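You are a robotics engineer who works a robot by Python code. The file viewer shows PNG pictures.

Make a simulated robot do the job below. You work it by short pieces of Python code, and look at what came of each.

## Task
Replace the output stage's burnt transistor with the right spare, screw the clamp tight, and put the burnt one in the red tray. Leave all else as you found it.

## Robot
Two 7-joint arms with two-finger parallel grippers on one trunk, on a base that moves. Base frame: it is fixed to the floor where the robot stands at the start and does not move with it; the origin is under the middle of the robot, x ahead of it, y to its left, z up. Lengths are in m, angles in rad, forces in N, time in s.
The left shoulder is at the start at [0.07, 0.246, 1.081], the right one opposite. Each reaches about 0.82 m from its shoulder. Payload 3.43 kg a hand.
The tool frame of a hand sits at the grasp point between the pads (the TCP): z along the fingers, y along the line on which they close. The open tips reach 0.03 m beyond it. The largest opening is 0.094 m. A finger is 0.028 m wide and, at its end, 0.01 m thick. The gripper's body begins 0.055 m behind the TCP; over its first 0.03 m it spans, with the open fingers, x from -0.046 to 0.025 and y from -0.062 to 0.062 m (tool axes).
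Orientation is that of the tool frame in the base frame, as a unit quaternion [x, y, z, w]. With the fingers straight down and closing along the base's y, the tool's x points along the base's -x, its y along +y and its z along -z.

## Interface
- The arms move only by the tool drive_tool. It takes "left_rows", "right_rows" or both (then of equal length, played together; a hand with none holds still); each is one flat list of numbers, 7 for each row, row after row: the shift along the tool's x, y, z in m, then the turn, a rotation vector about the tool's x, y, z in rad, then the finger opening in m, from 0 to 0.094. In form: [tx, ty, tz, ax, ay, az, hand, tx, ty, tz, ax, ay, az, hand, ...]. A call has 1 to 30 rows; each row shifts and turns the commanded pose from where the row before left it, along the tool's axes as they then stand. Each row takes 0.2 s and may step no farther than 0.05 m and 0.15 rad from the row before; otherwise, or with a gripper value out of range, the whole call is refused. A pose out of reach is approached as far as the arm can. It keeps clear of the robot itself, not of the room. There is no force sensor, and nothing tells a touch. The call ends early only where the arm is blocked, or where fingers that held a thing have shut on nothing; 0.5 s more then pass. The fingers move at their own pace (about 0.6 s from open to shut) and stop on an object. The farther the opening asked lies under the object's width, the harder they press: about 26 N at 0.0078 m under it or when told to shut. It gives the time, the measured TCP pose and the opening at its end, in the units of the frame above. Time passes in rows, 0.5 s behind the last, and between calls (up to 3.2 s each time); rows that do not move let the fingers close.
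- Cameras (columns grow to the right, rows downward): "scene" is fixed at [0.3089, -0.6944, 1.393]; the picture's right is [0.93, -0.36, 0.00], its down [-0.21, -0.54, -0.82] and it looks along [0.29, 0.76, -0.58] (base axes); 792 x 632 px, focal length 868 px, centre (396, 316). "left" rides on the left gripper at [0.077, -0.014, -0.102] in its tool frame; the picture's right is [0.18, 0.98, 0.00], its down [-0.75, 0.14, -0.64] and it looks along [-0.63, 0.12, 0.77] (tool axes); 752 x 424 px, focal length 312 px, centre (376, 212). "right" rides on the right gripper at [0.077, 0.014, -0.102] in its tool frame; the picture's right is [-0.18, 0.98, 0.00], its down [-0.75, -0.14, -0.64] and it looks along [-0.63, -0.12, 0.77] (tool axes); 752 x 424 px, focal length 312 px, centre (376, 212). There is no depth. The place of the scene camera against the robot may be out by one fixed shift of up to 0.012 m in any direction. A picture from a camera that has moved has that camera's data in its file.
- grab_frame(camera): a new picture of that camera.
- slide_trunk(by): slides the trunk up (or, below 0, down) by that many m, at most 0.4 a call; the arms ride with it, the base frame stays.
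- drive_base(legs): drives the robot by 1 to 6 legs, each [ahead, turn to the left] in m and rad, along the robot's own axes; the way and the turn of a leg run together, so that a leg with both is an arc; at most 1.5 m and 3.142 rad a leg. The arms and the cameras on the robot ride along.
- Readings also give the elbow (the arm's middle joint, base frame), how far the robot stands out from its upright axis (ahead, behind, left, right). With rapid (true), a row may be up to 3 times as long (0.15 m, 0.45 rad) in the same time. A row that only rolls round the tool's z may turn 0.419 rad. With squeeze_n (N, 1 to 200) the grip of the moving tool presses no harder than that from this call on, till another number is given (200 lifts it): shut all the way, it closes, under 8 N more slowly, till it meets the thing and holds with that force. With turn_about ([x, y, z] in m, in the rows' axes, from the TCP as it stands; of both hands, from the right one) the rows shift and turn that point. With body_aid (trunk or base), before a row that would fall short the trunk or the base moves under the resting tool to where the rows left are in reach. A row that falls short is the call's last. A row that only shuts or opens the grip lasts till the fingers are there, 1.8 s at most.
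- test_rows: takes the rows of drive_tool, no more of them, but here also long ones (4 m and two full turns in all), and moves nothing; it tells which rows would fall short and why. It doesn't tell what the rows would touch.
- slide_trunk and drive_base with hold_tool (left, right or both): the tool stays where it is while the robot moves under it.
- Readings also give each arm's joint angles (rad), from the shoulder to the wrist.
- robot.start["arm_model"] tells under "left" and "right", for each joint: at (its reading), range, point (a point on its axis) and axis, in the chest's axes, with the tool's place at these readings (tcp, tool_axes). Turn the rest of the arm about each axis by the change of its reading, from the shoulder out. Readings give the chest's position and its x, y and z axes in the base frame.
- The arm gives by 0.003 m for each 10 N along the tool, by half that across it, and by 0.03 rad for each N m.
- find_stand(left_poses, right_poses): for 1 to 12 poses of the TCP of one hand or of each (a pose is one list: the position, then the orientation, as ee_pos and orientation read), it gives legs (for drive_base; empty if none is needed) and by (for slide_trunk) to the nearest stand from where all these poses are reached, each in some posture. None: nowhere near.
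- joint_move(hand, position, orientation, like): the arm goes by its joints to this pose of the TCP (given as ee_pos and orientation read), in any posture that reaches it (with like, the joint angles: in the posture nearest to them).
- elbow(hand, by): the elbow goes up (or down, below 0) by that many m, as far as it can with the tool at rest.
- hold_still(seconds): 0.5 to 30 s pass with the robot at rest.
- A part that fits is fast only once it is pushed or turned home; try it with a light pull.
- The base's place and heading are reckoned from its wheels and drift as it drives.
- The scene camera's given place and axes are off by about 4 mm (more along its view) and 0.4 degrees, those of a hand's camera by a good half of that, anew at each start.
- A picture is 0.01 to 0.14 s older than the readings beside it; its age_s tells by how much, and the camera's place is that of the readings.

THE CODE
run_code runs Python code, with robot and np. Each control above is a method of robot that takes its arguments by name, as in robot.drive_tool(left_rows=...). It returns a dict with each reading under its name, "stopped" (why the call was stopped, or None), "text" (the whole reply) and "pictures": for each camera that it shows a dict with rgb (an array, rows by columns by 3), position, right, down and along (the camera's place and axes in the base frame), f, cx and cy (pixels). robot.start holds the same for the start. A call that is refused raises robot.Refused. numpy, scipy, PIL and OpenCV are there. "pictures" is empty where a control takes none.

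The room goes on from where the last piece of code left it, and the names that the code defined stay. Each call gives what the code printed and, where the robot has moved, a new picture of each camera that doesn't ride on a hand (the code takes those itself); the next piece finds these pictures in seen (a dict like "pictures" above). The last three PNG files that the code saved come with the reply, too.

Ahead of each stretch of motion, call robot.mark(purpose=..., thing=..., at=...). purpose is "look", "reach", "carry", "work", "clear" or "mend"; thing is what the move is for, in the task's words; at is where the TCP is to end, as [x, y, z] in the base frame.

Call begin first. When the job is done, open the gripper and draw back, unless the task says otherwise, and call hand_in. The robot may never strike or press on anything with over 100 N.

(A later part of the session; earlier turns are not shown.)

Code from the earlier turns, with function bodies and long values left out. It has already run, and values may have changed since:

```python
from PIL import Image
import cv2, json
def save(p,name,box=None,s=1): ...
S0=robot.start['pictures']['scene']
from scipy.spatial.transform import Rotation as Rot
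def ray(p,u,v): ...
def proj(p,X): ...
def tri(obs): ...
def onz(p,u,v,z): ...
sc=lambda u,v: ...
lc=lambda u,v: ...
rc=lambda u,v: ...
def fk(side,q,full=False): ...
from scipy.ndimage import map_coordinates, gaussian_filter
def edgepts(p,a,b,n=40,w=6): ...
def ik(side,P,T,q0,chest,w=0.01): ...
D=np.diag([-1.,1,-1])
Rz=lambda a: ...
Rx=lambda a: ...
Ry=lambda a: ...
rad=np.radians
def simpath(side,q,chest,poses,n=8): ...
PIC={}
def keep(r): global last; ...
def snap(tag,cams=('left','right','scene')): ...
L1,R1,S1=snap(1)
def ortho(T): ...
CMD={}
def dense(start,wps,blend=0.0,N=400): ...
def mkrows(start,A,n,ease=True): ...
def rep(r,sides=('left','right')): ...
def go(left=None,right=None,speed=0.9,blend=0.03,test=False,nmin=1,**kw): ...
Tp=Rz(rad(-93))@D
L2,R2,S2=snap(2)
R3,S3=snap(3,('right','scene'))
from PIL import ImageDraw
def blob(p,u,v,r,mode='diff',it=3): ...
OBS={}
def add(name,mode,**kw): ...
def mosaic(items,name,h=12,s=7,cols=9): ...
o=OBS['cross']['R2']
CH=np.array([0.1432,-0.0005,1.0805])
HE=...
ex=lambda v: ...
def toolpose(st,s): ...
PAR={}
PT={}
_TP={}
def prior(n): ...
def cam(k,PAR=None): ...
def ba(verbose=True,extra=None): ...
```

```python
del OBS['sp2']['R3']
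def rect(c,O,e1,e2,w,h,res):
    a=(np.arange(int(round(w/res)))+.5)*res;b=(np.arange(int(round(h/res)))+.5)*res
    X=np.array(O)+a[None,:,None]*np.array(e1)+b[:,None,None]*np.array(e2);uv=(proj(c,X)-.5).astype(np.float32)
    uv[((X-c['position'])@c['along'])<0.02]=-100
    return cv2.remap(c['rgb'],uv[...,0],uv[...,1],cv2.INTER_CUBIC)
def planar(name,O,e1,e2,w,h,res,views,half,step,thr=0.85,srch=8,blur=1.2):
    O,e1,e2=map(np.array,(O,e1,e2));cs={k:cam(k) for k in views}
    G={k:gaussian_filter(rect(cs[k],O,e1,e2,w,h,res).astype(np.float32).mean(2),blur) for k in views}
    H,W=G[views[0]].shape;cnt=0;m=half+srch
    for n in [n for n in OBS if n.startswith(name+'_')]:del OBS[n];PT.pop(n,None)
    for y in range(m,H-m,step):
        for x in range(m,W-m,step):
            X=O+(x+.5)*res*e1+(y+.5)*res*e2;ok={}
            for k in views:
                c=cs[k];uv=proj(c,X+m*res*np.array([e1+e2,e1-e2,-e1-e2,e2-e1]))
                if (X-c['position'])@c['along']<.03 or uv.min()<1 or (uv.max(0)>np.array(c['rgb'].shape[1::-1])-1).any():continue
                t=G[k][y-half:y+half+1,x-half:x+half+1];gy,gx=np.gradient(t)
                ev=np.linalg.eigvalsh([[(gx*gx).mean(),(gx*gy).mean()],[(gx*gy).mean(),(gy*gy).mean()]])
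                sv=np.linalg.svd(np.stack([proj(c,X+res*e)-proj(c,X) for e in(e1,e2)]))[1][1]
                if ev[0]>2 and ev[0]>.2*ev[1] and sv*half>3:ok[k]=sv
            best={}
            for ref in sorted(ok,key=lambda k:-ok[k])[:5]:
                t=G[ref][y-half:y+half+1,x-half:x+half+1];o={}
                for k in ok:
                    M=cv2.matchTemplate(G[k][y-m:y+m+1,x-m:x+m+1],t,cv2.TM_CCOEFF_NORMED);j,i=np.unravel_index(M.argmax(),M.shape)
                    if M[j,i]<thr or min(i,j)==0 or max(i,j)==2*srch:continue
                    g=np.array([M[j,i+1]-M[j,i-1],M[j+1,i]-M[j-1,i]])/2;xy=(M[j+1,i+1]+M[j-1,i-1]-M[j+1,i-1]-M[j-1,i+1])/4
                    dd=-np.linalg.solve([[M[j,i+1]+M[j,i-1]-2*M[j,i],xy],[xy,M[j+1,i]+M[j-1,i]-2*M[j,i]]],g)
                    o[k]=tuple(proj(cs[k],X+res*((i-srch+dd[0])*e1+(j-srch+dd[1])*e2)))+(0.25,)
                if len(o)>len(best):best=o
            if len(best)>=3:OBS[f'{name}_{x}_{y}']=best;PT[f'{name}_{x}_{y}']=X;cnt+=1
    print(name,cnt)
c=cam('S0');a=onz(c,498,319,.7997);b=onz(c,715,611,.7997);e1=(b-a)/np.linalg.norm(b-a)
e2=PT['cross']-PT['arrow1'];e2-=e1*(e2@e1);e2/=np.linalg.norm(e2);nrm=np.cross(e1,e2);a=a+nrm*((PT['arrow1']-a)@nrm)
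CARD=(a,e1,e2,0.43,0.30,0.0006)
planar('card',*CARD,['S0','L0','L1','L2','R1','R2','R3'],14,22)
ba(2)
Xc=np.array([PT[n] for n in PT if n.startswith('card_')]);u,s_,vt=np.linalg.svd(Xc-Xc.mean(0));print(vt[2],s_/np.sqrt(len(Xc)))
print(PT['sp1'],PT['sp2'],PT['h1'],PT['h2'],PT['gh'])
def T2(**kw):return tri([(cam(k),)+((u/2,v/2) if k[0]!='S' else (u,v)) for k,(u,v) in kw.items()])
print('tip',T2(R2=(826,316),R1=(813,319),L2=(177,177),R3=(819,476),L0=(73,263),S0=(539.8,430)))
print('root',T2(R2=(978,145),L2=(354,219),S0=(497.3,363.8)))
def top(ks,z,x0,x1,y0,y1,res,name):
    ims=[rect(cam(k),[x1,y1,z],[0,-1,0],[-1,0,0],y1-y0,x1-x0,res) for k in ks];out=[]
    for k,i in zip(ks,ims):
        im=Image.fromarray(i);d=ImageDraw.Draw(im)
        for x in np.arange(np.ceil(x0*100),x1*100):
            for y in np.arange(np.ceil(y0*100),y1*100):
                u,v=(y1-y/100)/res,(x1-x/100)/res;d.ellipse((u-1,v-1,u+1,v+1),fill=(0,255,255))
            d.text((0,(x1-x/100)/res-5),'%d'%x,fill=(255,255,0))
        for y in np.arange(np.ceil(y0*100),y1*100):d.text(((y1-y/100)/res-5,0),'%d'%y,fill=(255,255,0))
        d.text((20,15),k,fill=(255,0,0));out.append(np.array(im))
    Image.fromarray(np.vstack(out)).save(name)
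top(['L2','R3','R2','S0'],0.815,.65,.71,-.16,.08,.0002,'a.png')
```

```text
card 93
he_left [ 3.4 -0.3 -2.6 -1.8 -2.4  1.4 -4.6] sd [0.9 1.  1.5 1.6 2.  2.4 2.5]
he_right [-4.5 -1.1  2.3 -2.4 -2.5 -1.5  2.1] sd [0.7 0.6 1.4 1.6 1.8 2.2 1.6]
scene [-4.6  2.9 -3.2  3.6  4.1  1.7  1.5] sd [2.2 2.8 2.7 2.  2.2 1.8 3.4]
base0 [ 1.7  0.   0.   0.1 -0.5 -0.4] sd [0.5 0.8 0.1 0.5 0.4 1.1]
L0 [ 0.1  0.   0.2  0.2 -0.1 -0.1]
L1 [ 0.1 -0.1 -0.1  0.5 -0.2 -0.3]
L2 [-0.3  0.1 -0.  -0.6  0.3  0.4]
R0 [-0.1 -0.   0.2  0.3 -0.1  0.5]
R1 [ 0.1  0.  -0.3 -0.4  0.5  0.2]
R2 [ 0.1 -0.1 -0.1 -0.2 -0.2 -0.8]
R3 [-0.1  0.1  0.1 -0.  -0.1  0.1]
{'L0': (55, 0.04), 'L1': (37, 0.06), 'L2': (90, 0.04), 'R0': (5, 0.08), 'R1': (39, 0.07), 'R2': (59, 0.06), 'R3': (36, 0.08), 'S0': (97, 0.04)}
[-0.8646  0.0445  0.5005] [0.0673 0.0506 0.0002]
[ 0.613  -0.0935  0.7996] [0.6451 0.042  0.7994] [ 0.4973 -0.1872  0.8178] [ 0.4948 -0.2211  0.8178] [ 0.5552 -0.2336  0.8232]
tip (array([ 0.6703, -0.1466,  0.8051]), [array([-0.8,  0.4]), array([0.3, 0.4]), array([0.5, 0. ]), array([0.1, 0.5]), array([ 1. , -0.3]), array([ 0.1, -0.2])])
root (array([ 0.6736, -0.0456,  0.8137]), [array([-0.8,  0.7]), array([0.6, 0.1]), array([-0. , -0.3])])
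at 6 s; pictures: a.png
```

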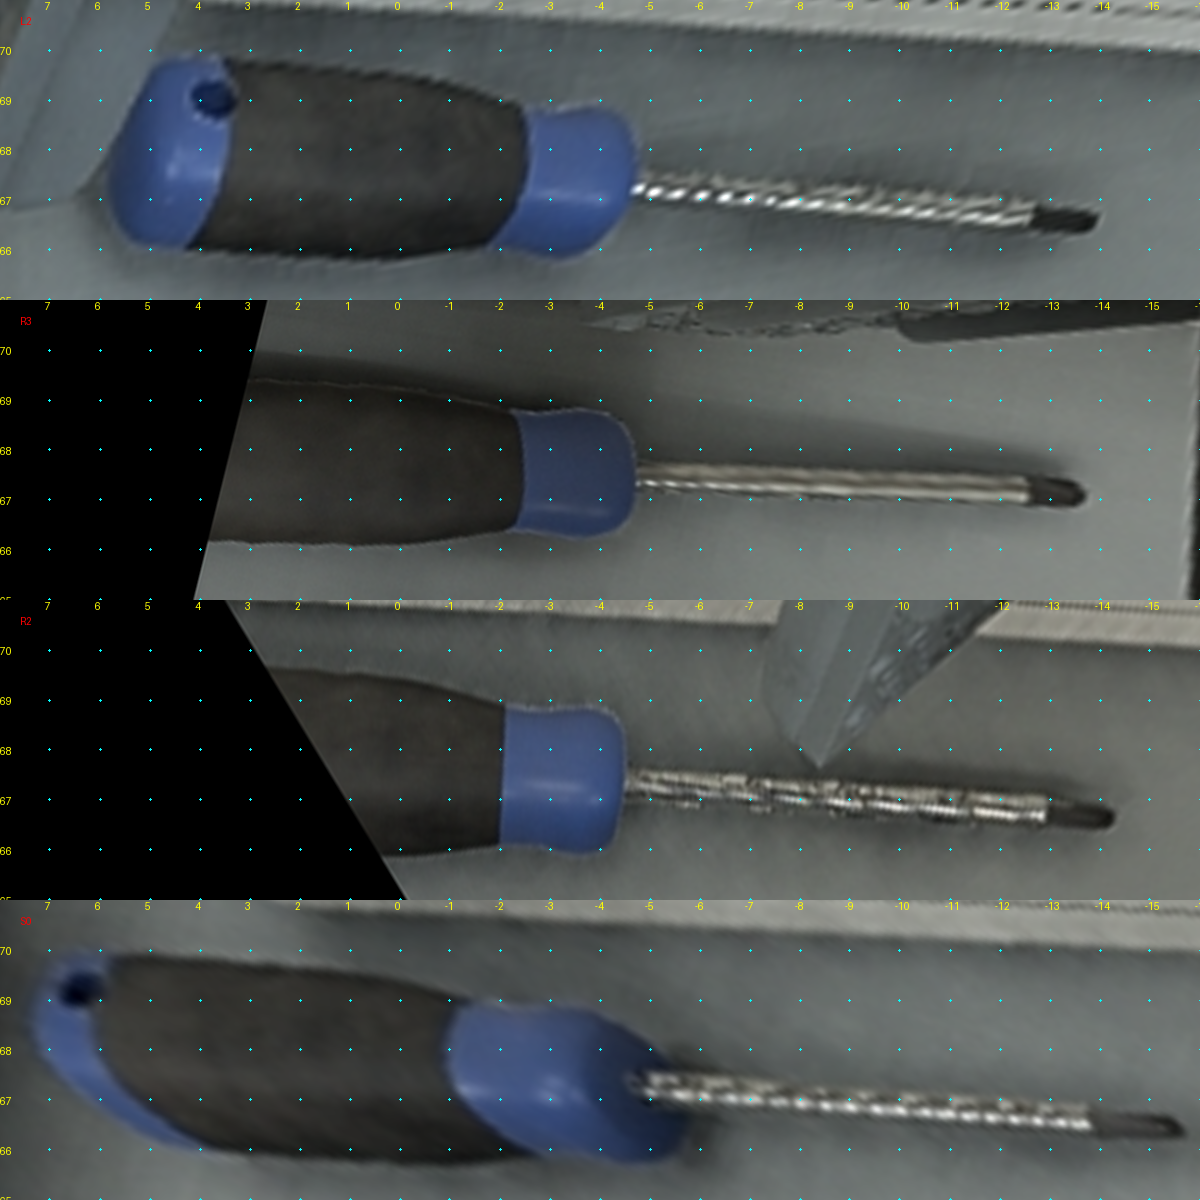

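```python
def overlay(k,segs,box,s,name=None,pts=()):
    c=cam(k);W,H=int((box[2]-box[0])*s),int((box[3]-box[1])*s)
    im=Image.fromarray(c['rgb']).transform((W,H),Image.EXTENT,tuple(float(b) for b in box),Image.BICUBIC);d=ImageDraw.Draw(im)
    f=lambda X:tuple((proj(c,X)-box[:2])*s)
    for a,b in segs:d.line(f(a)+f(b),fill=(0,255,255))
    for X in pts:
        u,v=f(X);d.line((u-5,v,u+5,v),fill=(255,0,0));d.line((u,v-5,u,v+5),fill=(255,0,0))
    d.text((3,3),k+' %s x%s'%(np.round(box[:2],1),s),fill=(255,255,0))
    if name:im.save(name)
    return im
def around(k,X,h,s,segs=(),pts=(),hv=None):
    u,v=np.round(proj(cam(k),X));hv=hv or h;return overlay(k,segs,np.array([u-h,v-hv,u+h,v+hv]),s,pts=pts)
def sheet(ims,name,cols=3):
    w=max(i.width for i in ims);h=max(i.height for i in ims);cols=min(cols,len(ims));o=Image.new('RGB',(w*cols,h*((len(ims)-1)//cols+1)))
    for n,i in enumerate(ims):o.paste(i,(n%cols*w,n//cols*h))
    o.save(name)
def boxsegs(P,T,lo,hi):
    import itertools
    V=list(itertools.product((0,1),repeat=3));f=lambda v:P+T@np.where(v,hi,lo)
    return [(f(a),f(b)) for a in V for b in V if a<b and sum(x!=y for x,y in zip(a,b))==1]
def fing(st,s):
    P,T=toolpose(st,s);w=st[s+'_width']/2
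    return boxsegs(P,T,[-.014,w,0],[.014,w+.01,.03])+boxsegs(P,T,[-.014,-w-.01,0],[.014,-w,.03])
ims=[]
for k in('S1','S2','S3','L2'):
    st=PIC[k]['state'];ims.append(around(k,toolpose(st,'right')[0]+[0,0,-.015],70,4,fing(st,'right')))
sheet(ims,'a.png',2)
overlay('R3',fing(R3['state'],'right'),np.array([220,90,540,290]),5,'b.png')
overlay('L2',fing(L2['state'],'left'),np.array([200,90,540,290]),4.5,'c.png')
```

```text
at 6 s; pictures: a.png, b.png, c.png
```

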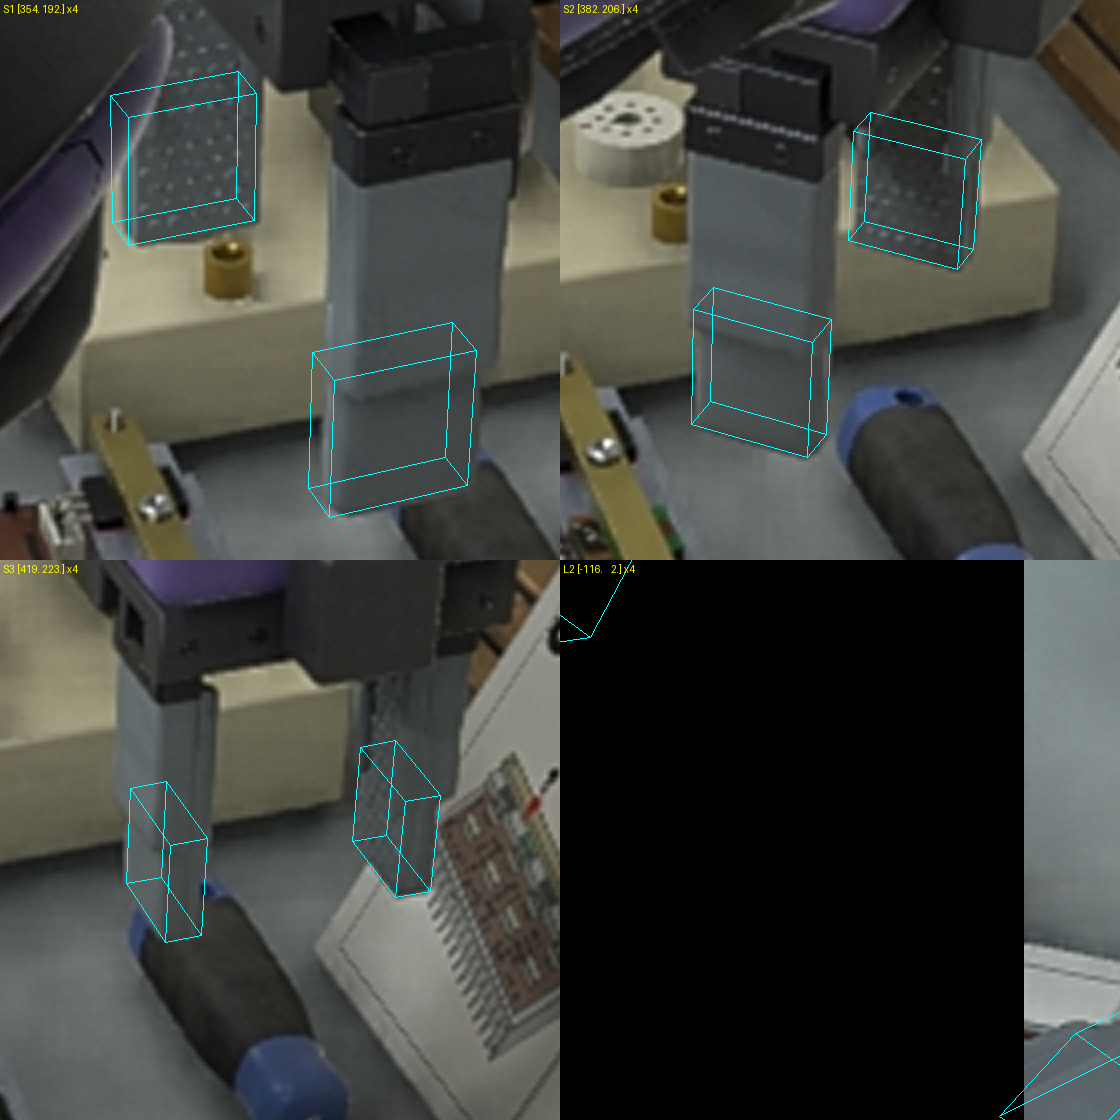

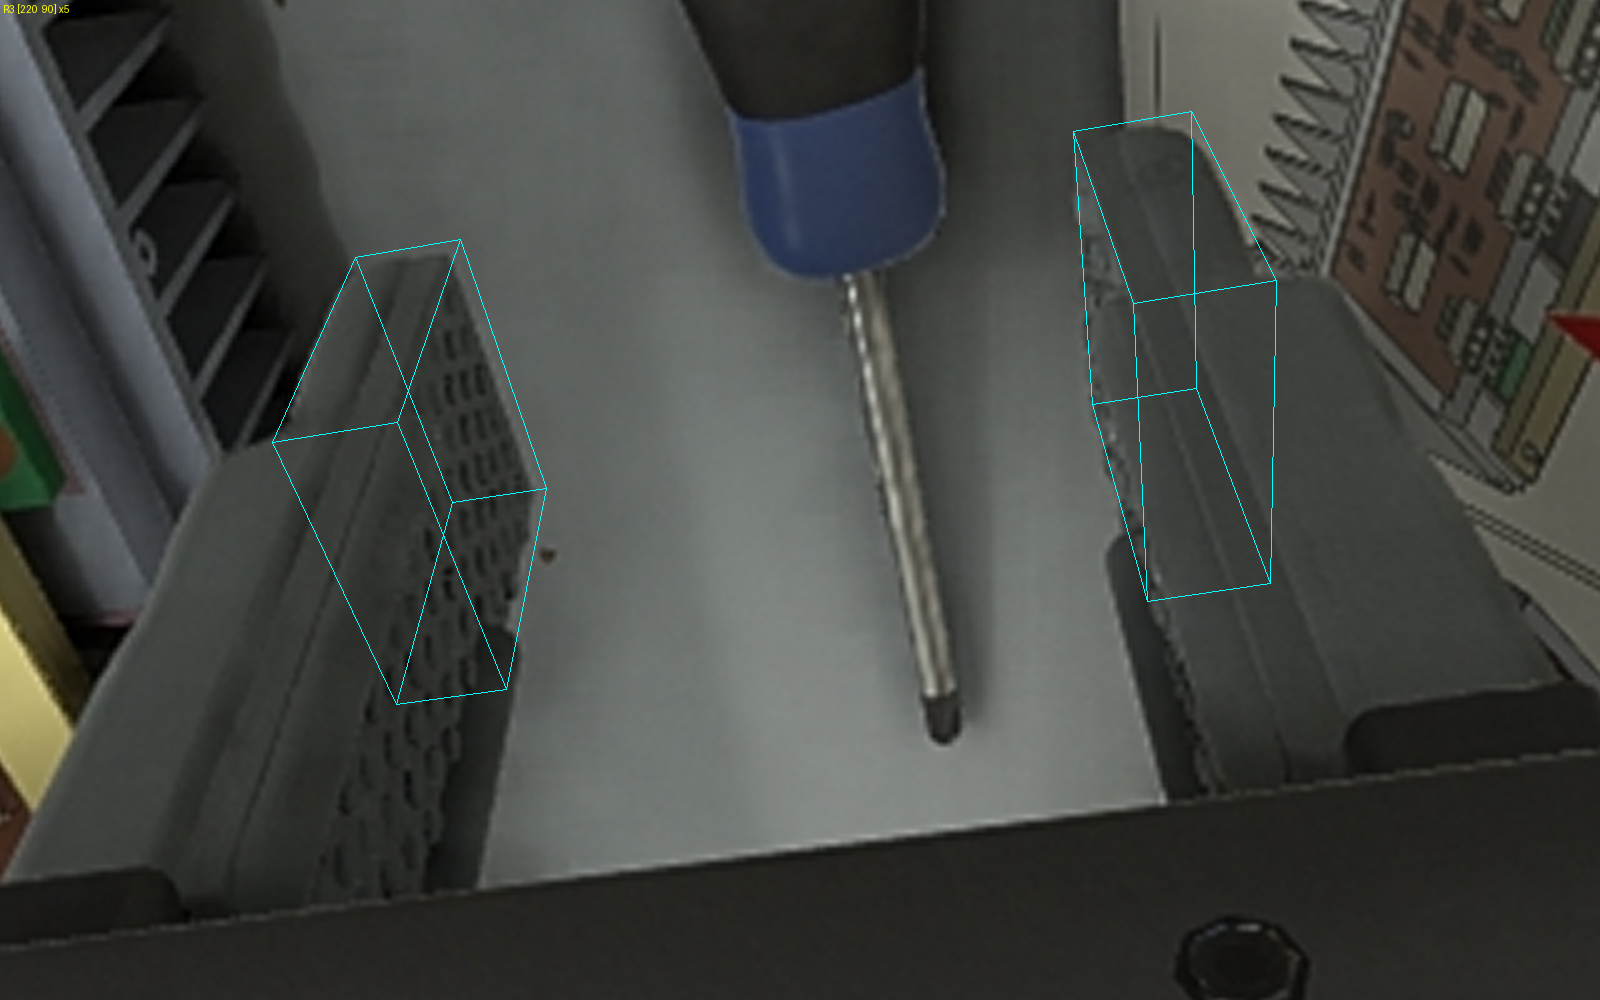

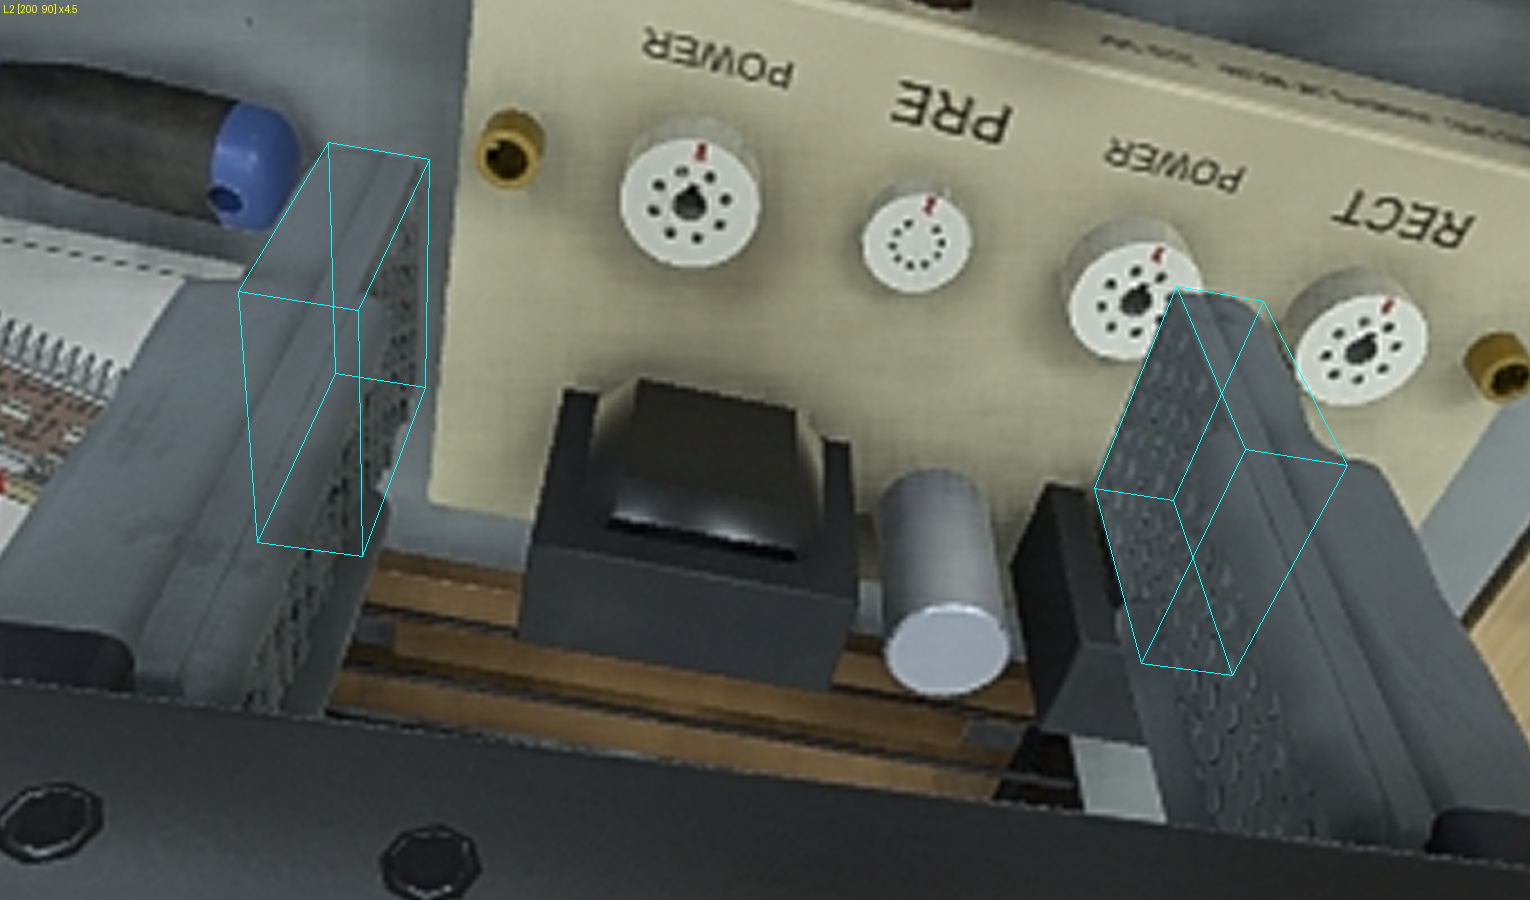

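```python
def grip(side,w,n=1,**kw):
    r=keep(robot.drive_tool(**{side+'_rows':[0,0,0,0,0,0,w]*n},**kw));CMD[side][2]=w;rep(r,[side]);return r
Tp=Rz(rad(-92.3))@D
PICK=np.array([.6752,-.022,.834])
robot.mark(purpose='reach',thing='screwdriver',at=PICK.tolist())
go(right=[(PICK,Tp,.046)],speed=.45)
grip('right',0.0)
R4,S4,L4=snap(4,('right','scene','left'))
save(R4,'a.png',s=2);save(L4,'b.png',box=(0,0,376,212),s=4)
```

```text
t 7.8 stopped None chest [0.1429, -0.0003, 1.0807] [-0.661, 0.179]
  right cmd [ 0.6752 -0.022   0.834 ] ee-cmd [-1.3  0.   0.5] fk-cmd [0.4 0.3 0.3] rot [ 0.4  1.2 -4.5] w 0.0469 q [1.944, 0.129, 0.895, 1.393, 1.759, 1.269, -0.885]
t 9.0 stopped None chest [0.1431, -0.0003, 1.0807] [-0.661, 0.179]
  right cmd [ 0.6752 -0.022   0.834 ] ee-cmd [-0.3 -1.4 -0.4] fk-cmd [ 0.6  0.1 -0.8] rot [ 0.4  2.3 -3.5] w 0.0287 q [1.941, 0.129, 0.895, 1.391, 1.758, 1.269, -0.887]
at 9 s; pictures: scene, a.png, b.png
```

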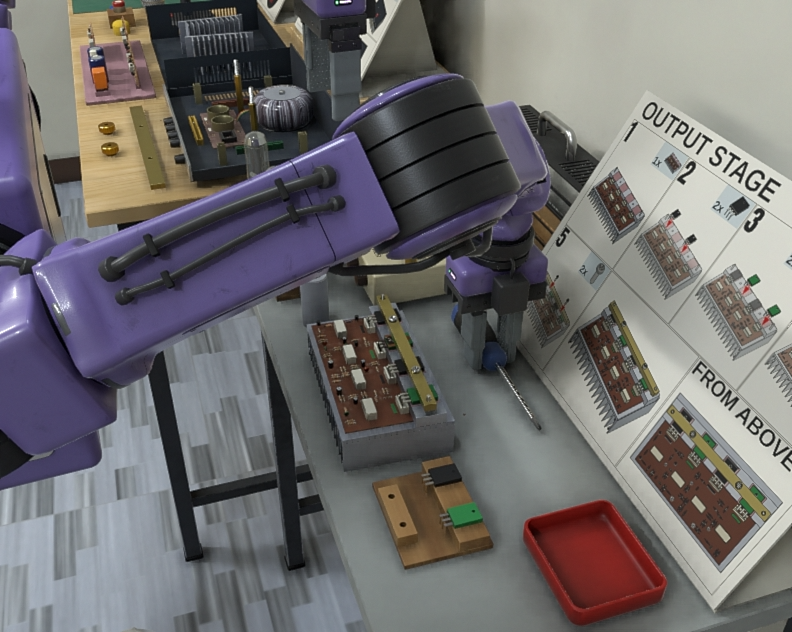

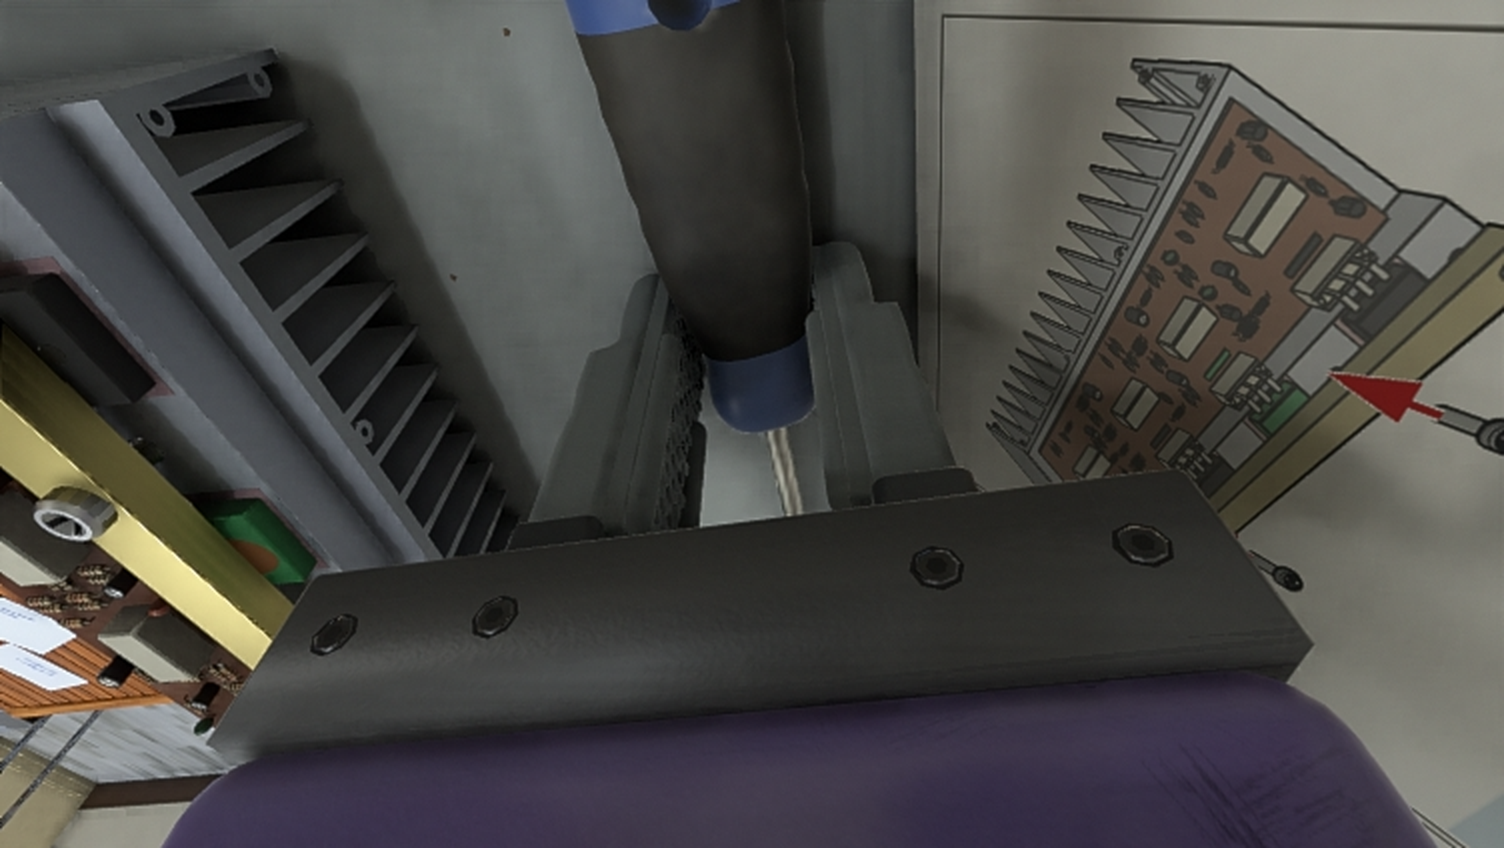

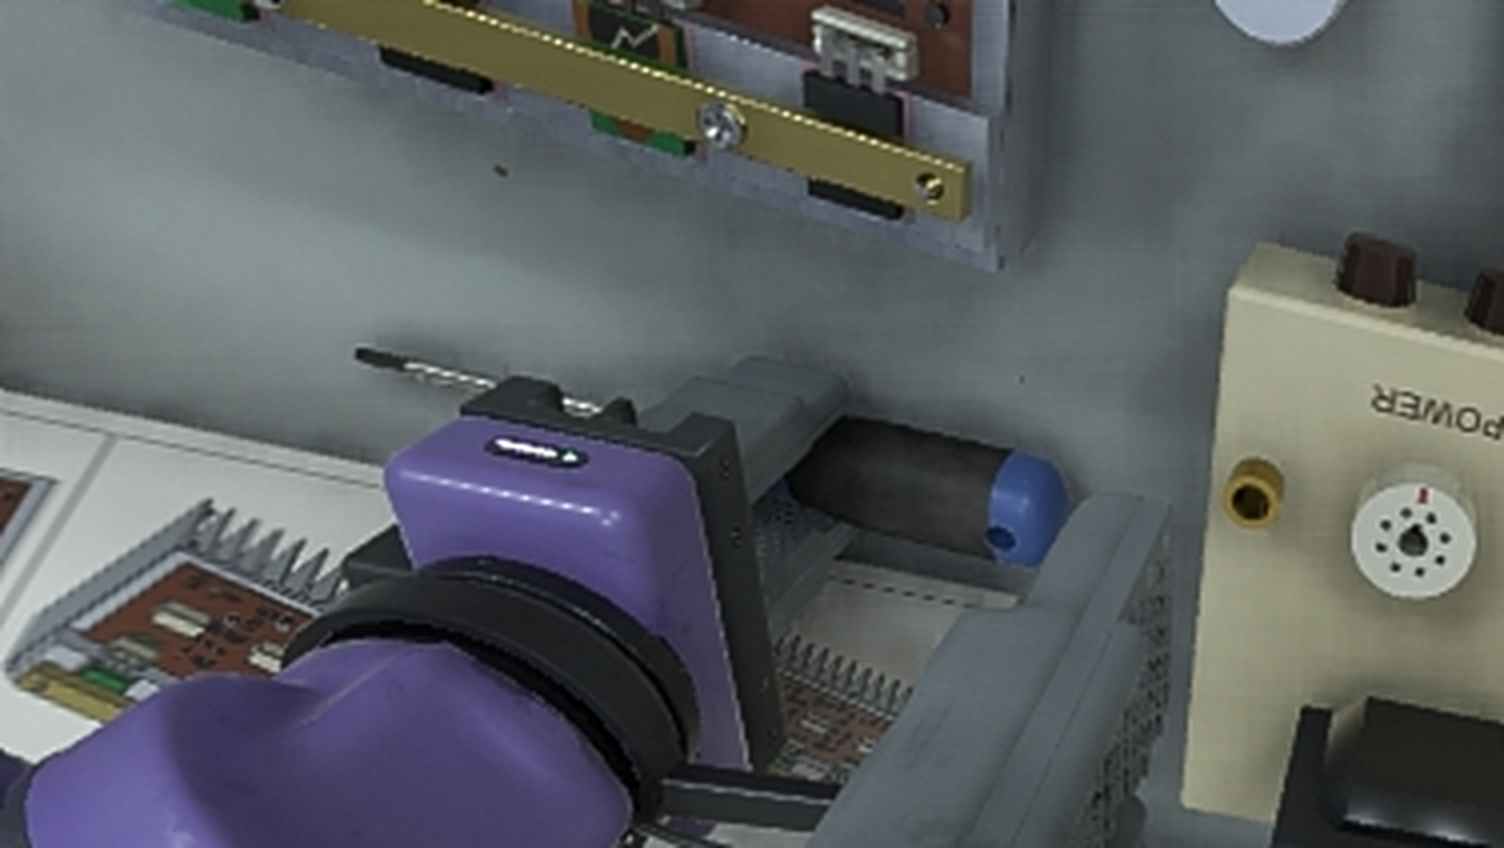

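```python
add('sp2','dark',R4=(507,32,4));add('sp3','dark',R3=(552,180,2.5),R4=(454,277,3.5))
planar('card',*CARD,['S0','L0','L1','L2','R1','R2','R3','R4'],14,22)
ba(1)
print(PT['sp1'],PT['sp2'],PT['sp3'])
print('Lscrew',T2(R4=(62,522),R3=(334,306),L0=(253,157),L2=(359,63),R1=(1143,140),S0=(393.2,318.6)))
print('Rscrew',T2(R2=(675,119),R1=(934,156),R0=(933,406),S0=(415.8,368.8)))
print('barcorner',T2(R3=(186,80),L0=(409,178),L2=(483,82),R1=(1263,115)))
print('barcorner',T2(R3=(237,71),L0=(408,209),L2=(481,109),R1=(1255,144)))
print('barcorner',T2(R2=(587,223),R1=(817,149),R0=(846,400),S0=(425.1,405.6)))
print('barcorner',T2(R2=(614,240),R1=(818,176),R0=(846,416),S0=(436.4,403.7)))
top(['L0','R1','R3','R2','S0'],0.8625,.545,.595,-.145,.065,.00015,'a.png')
```

```text
card 92
he_left [ 3.5 -0.3 -2.6 -1.3 -2.1  0.8 -4.2] sd [0.9 0.9 1.4 1.5 2.  2.3 2.4]
he_right [-4.6 -0.8  2.4 -2.5 -3.2 -2.   1.5] sd [0.6 0.6 1.4 1.5 1.8 2.1 1.6]
scene [-4.4  3.6 -2.7  2.8  4.   1.6  1.5] sd [2.1 2.7 2.7 2.  2.2 1.8 3.4]
base0 [ 1.8 -0.1  0.   0.1 -0.5 -0.2] sd [0.5 0.8 0.1 0.5 0.4 1.1]
{'L0': (56, 0.05), 'L1': (37, 0.07), 'L2': (88, 0.05), 'R0': (5, 0.09), 'R1': (37, 0.06), 'R2': (57, 0.07), 'R3': (37, 0.1), 'R4': (14, 0.11), 'S0': (96, 0.04)}
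[ 0.613  -0.0934  0.7998] [0.6447 0.0419 0.7998] [0.6098 0.0003 0.8003]
Lscrew (array([0.5717, 0.0021, 0.8681]), [array([ 1.3, -1.3]), array([ 1.3, -0.1]), array([-0.3,  0. ]), array([-0.5, -0.7]), array([-0. ,  0.5]), array([-0.6, -0.6])])
Rscrew (array([ 0.5616, -0.0854,  0.8677]), [array([-0.2, -0.7]), array([-0.4, -0. ]), array([0.3, 0.6]), array([-0.1,  0.4])])
barcorner (array([0.5715, 0.0524, 0.863 ]), [array([-0.1, -1.4]), array([-0.3,  0.2]), array([-0.4,  0.1]), array([ 0.2, -0.7])])
barcorner (array([0.583 , 0.0512, 0.8643]), [array([-1.6, -0.6]), array([0.3, 0.3]), array([-0.1,  0.4]), array([-0.6, -0.3])])
barcorner (array([ 0.5506, -0.1344,  0.8641]), [array([ 0.1, -0. ]), array([ 0., -0.]), array([0.1, 0.4]), array([-0.3,  0.4])])
barcorner (array([ 0.5618, -0.1354,  0.8642]), [array([0.3, 0.4]), array([-0.1, -0.4]), array([ 0.1, -0.1]), array([-0. , -0.1])])
at 9 s; pictures: a.png
```

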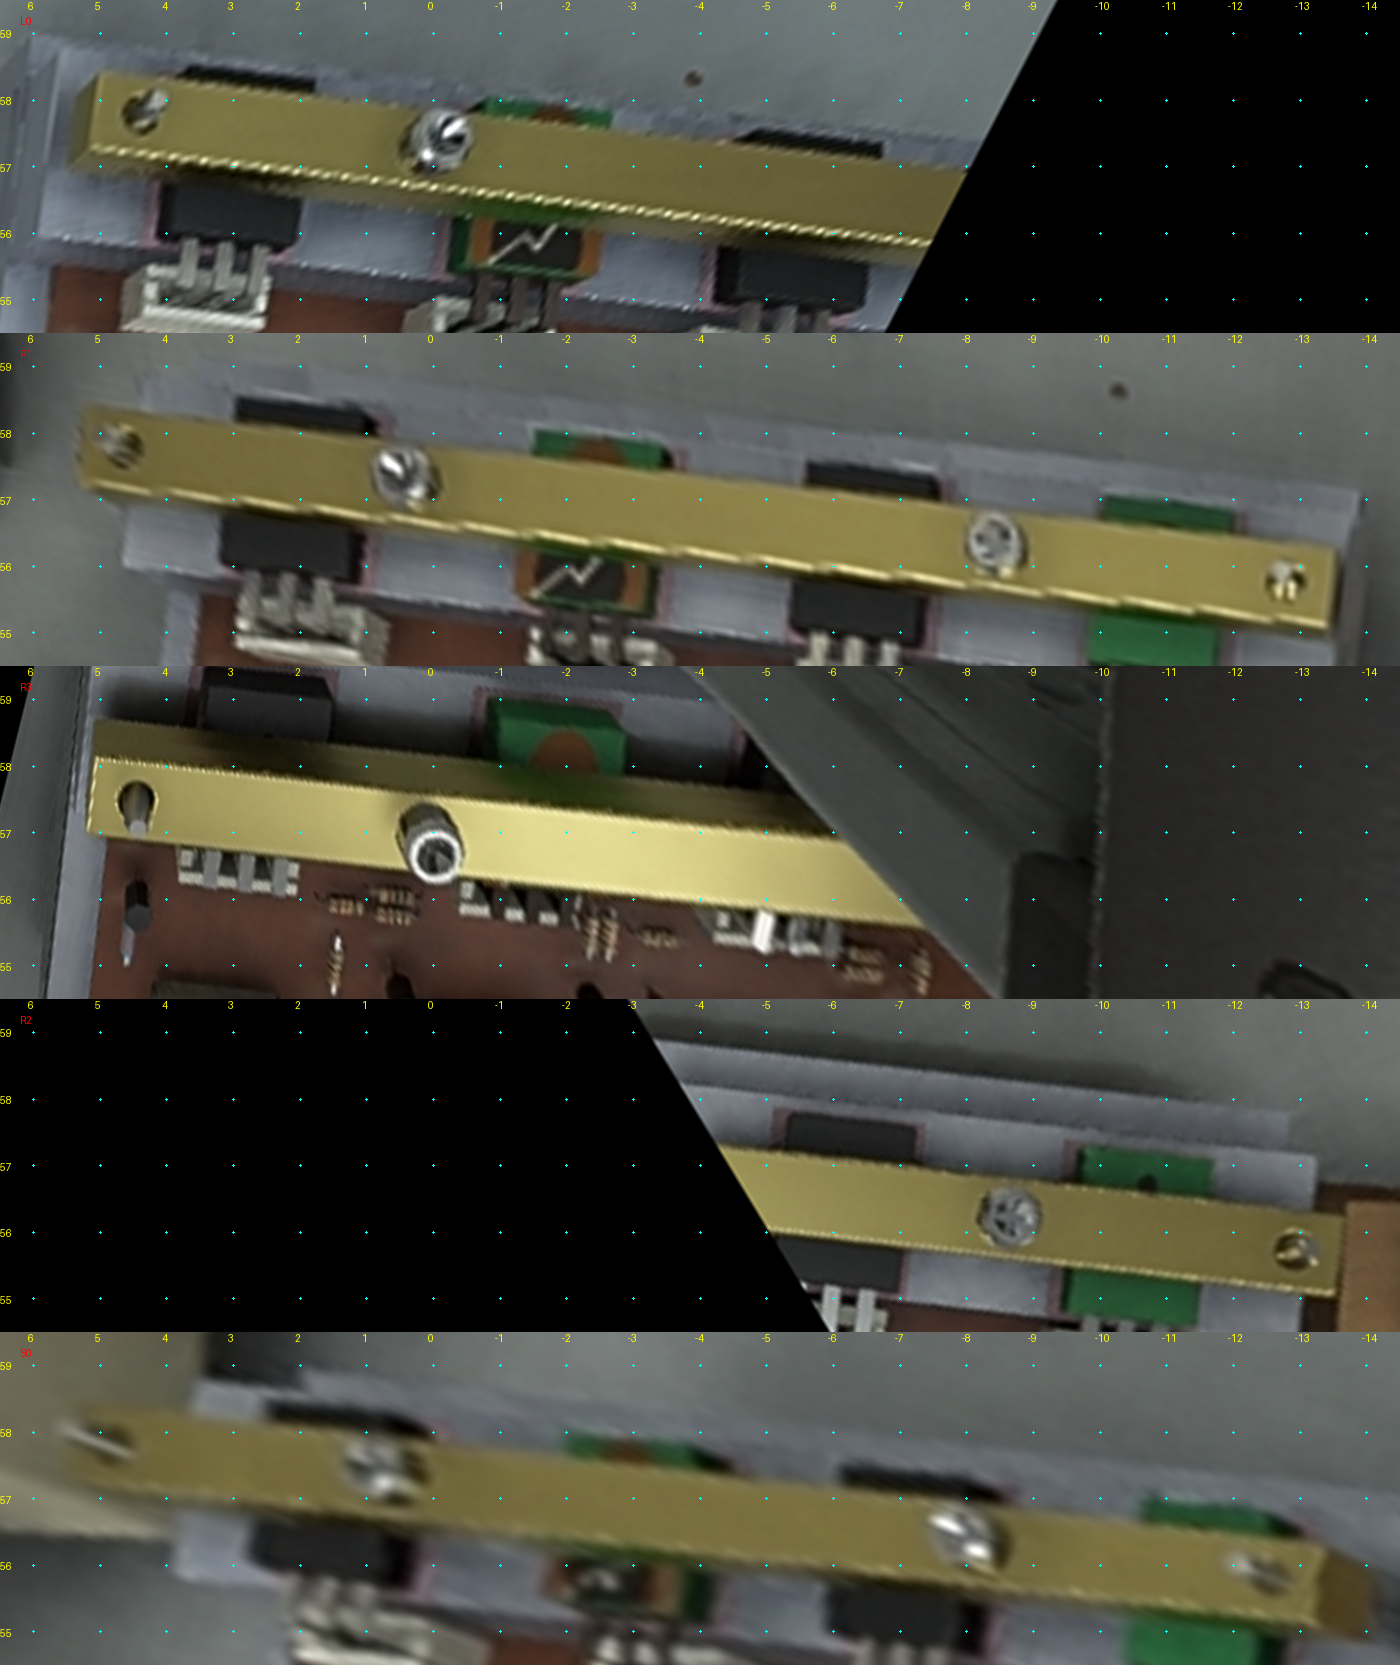

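```python
SC=[np.array([.5718,.0018,.868]),np.array([.5617,-.0853,.868])]
TR=lambda th,yaw=-90:Rz(rad(yaw+90))@Rx(rad(th))@Rz(rad(-90))@D
HO=np.array([.572,-.018,1.025])
wp=[([.670,-.022,.91],TR(3,-92.3),0),([.625,-.021,1.0],TR(48,-91),0),(HO,TR(85.7),0)]
wl=[([.572,.125,1.14],D,.06)]
go(right=wp,left=wl,test=True)
robot.mark(purpose='carry',thing='screwdriver',at=HO.tolist())
go(right=wp,left=wl)
L5,R5,S5=snap(5)
save(L5,'a.png',s=2);save(R5,'b.png',s=2)
```

```text
14 every row is in reach
t 12.5 stopped None chest [0.142, -0.0004, 1.0804] [-0.661, 0.179]
  left cmd [0.572 0.125 1.14 ] ee-cmd [-0.6  0.7 -2. ] fk-cmd [-0.2  1.2 -0.8] rot [ 1.7 -0.8  1. ] w 0.0611 q [2.777, 0.466, 0.829, 1.724, -0.005, -1.829, 1.382]
  right cmd [ 0.572 -0.018  1.025] ee-cmd [-0.5 -0.9 -0.2] fk-cmd [ 0.4 -0.3 -0.1] rot [ 0.7  0.4 -3.2] w 0.0286 q [1.269, 1.042, 1.773, 2.103, 2.634, 0.618, -1.553]
at 13 s; pictures: scene, a.png, b.png
```

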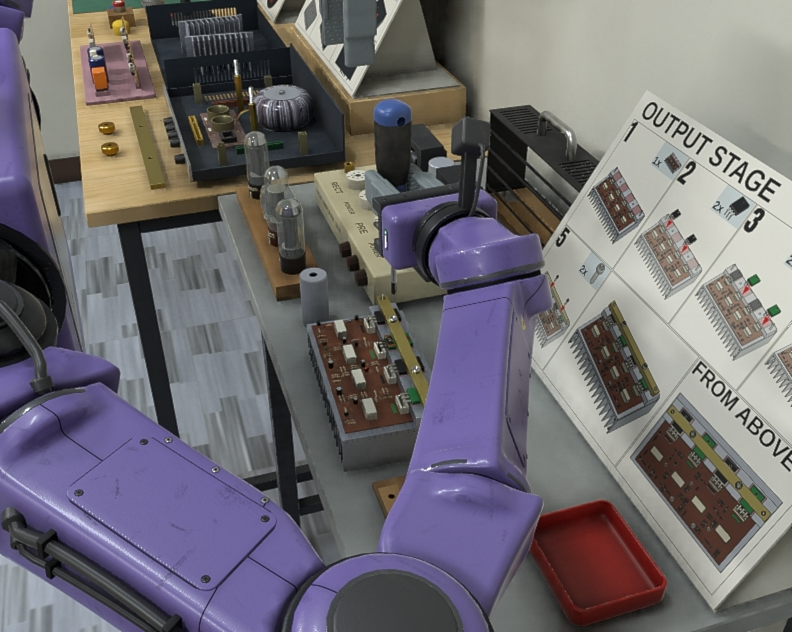

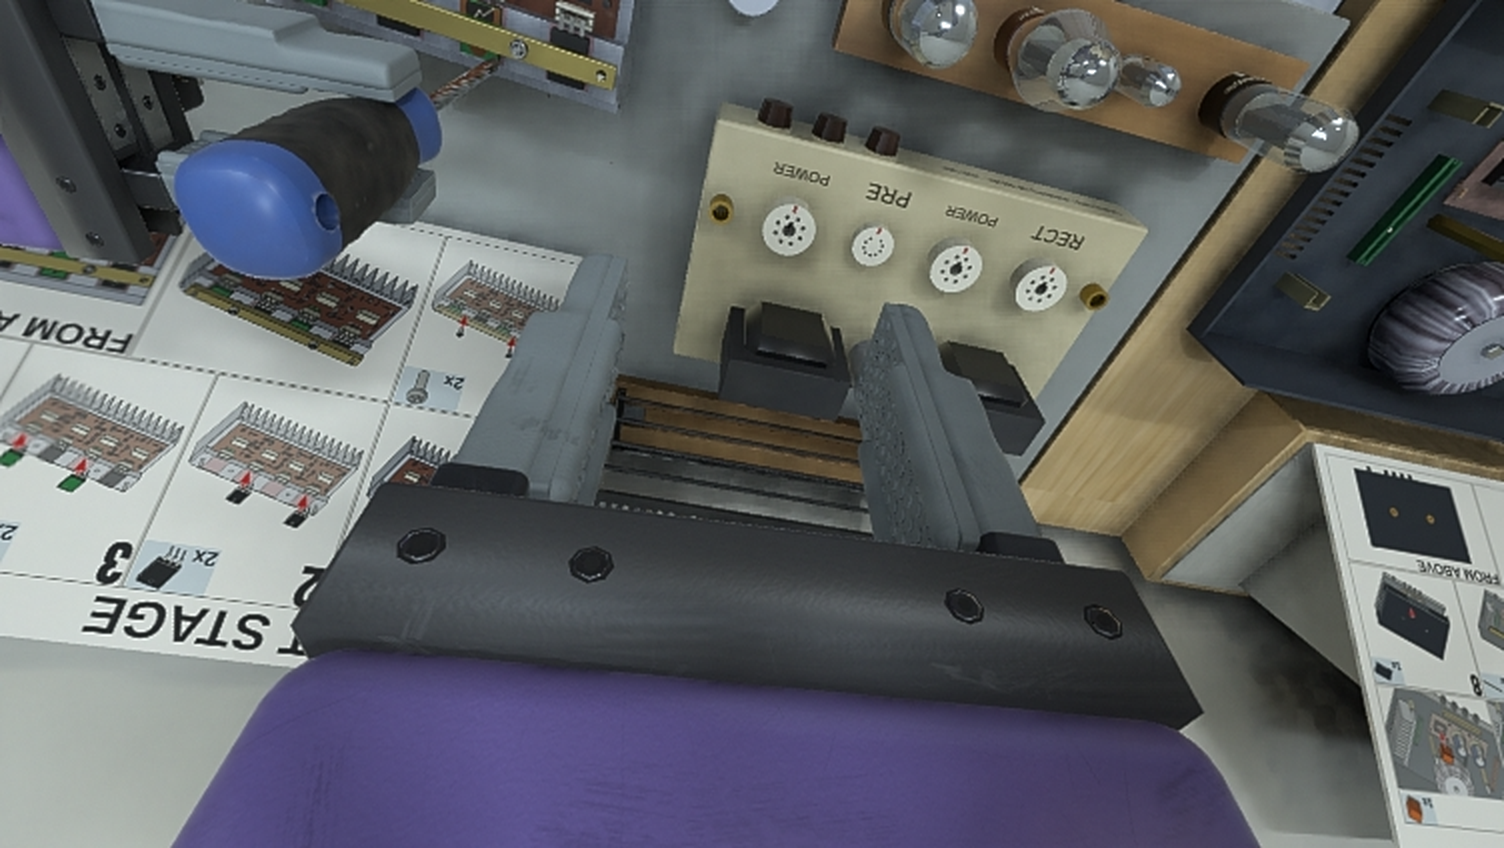

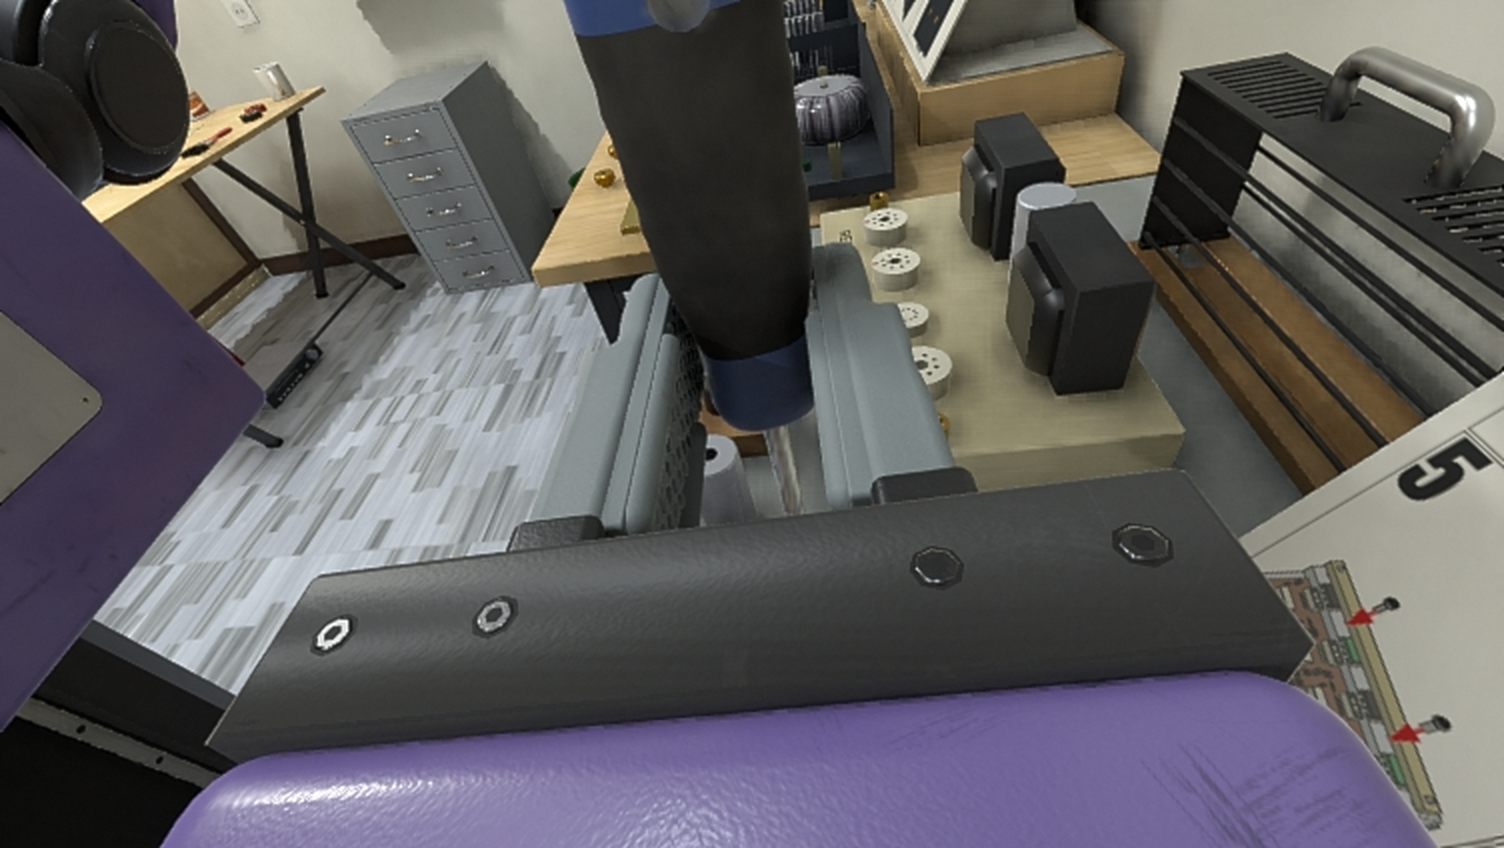

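```python
def auto(name,mode,r,*ks):
    for k in ks:
        u,v=proj(cam(k),PT[name]);b=blob(PIC[k],u,v,r,mode);OBS[name][k]=b+(0.25,);print(name,k,(np.array(b)-[u,v]).round(1),end='; ')
auto('pre','red',3,'L5');auto('pow','red',3,'L5');auto('rect','red',3,'L5');auto('arrow1','red',9,'R5');auto('arrow2','red',8,'R5')
CV=['S0','L0','L1','L2','R1','R2','R3','R4','L5','R5']
planar('card',*CARD,CV,14,22)
ba(2)
def ring(C,ax,r,n=24):
    ax=np.array(ax,float);ax/=np.linalg.norm(ax);a=np.cross(ax,[1,.1,0]);a/=np.linalg.norm(a);b=np.cross(ax,a)
    P=[C+r*(np.cos(t)*a+np.sin(t)*b) for t in np.linspace(0,2*np.pi,n+1)];return list(zip(P,P[1:]))
def sdsegs(tip,ax):
    s=[(tip,tip+.204*ax)]
    for l,r in((.014,.0025),(.1,.0025),(.11,.0128),(.124,.012),(.15,.0158),(.187,.016)):s+=ring(tip+l*ax,ax,r)
    return s
tip0=T2(R2=(826,316),R1=(813,319),L2=(177,177),R3=(819,476),L0=(73,263),S0=(539.8,430))[0]
ax0=np.array([.6773,.02,.8168])-tip0;ax0/=np.linalg.norm(ax0)
c4,c5=cam('R4'),cam('R5');M=c5['T']@c4['T'].T
tip5=c5['P']+M@(tip0-c4['P']);ax5=M@ax0;print(tip0,ax0,tip5,ax5)
overlay('L5',sdsegs(tip5,ax5),np.array([70,10,290,150]),7,'a.png')
sheet([overlay('S5',sdsegs(tip5,ax5),np.array([360,90,430,210]),8),overlay('S5',sdsegs(tip5,ax5),np.array([360,220,430,340]),8)],'b.png')
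overlay('L1',sdsegs(tip0,ax0),np.array([70,-20,250,60]),7,'c.png')
```

```text
pre L5 [-0.3 -0.1]; pow L5 [-0.4 -0.1]; rect L5 [-0.4 -0.1]; arrow1 R5 [-1.3 -2.6]; arrow2 R5 [-1.3 -2.1]; card 139
he_left [ 3.9 -0.2 -3.5 -1.9 -1.2  0.2 -4.6] sd [0.7 0.7 0.7 1.3 1.5 1.7 2.1]
he_right [-4.4 -1.   1.6 -2.5 -2.3 -2.4  1.3] sd [0.4 0.5 0.4 1.3 1.1 1.7 1.4]
scene [-4.   3.3 -1.7  2.8  3.3  1.3  1.7] sd [1.9 2.4 2.  1.7 1.7 1.4 3.2]
base0 [ 1.8 -0.2  0.   0.1 -0.4 -0.3] sd [0.5 0.7 0.1 0.5 0.4 1. ]
L0 [ 0.1 -0.1  0.2  0.1 -0.  -0.3]
L1 [ 0.1 -0.1 -0.1  0.5 -0.2 -0.4]
L2 [-0.3 -0.  -0.1 -0.7  0.3  0.2]
L5 [ 0.1  0.2  0.1  0.1 -0.2  0.5]
R0 [-0.   0.1  0.1  0.4 -0.2  0.6]
R1 [ 0.2  0.  -0.3 -0.3  0.3  0.4]
R2 [ 0.1 -0.1 -0.1 -0.5 -0.  -0.6]
R3 [-0.4  0.2  0.2  0.1  0.2  0.5]
R4 [ 0.3 -0.1 -0.1  0.2 -0.1 -0.8]
R5 [-0.1 -0.1  0.1 -0.1 -0.  -0.2]
{'L0': (59, 0.05), 'L1': (39, 0.07), 'L2': (123, 0.04), 'L5': (107, 0.04), 'R0': (5, 0.07), 'R1': (49, 0.06), 'R2': (59, 0.08), 'R3': (38, 0.09), 'R4': (12, 0.11), 'R5': (12, 0.08), 'S0': (136, 0.04)}
[ 0.6702 -0.1464  0.806 ] [0.0423 0.997  0.0645] [ 0.5721 -0.0007  0.8988] [-0.0018  0.0105  0.9999]
at 13 s; pictures: a.png, b.png, c.png
```

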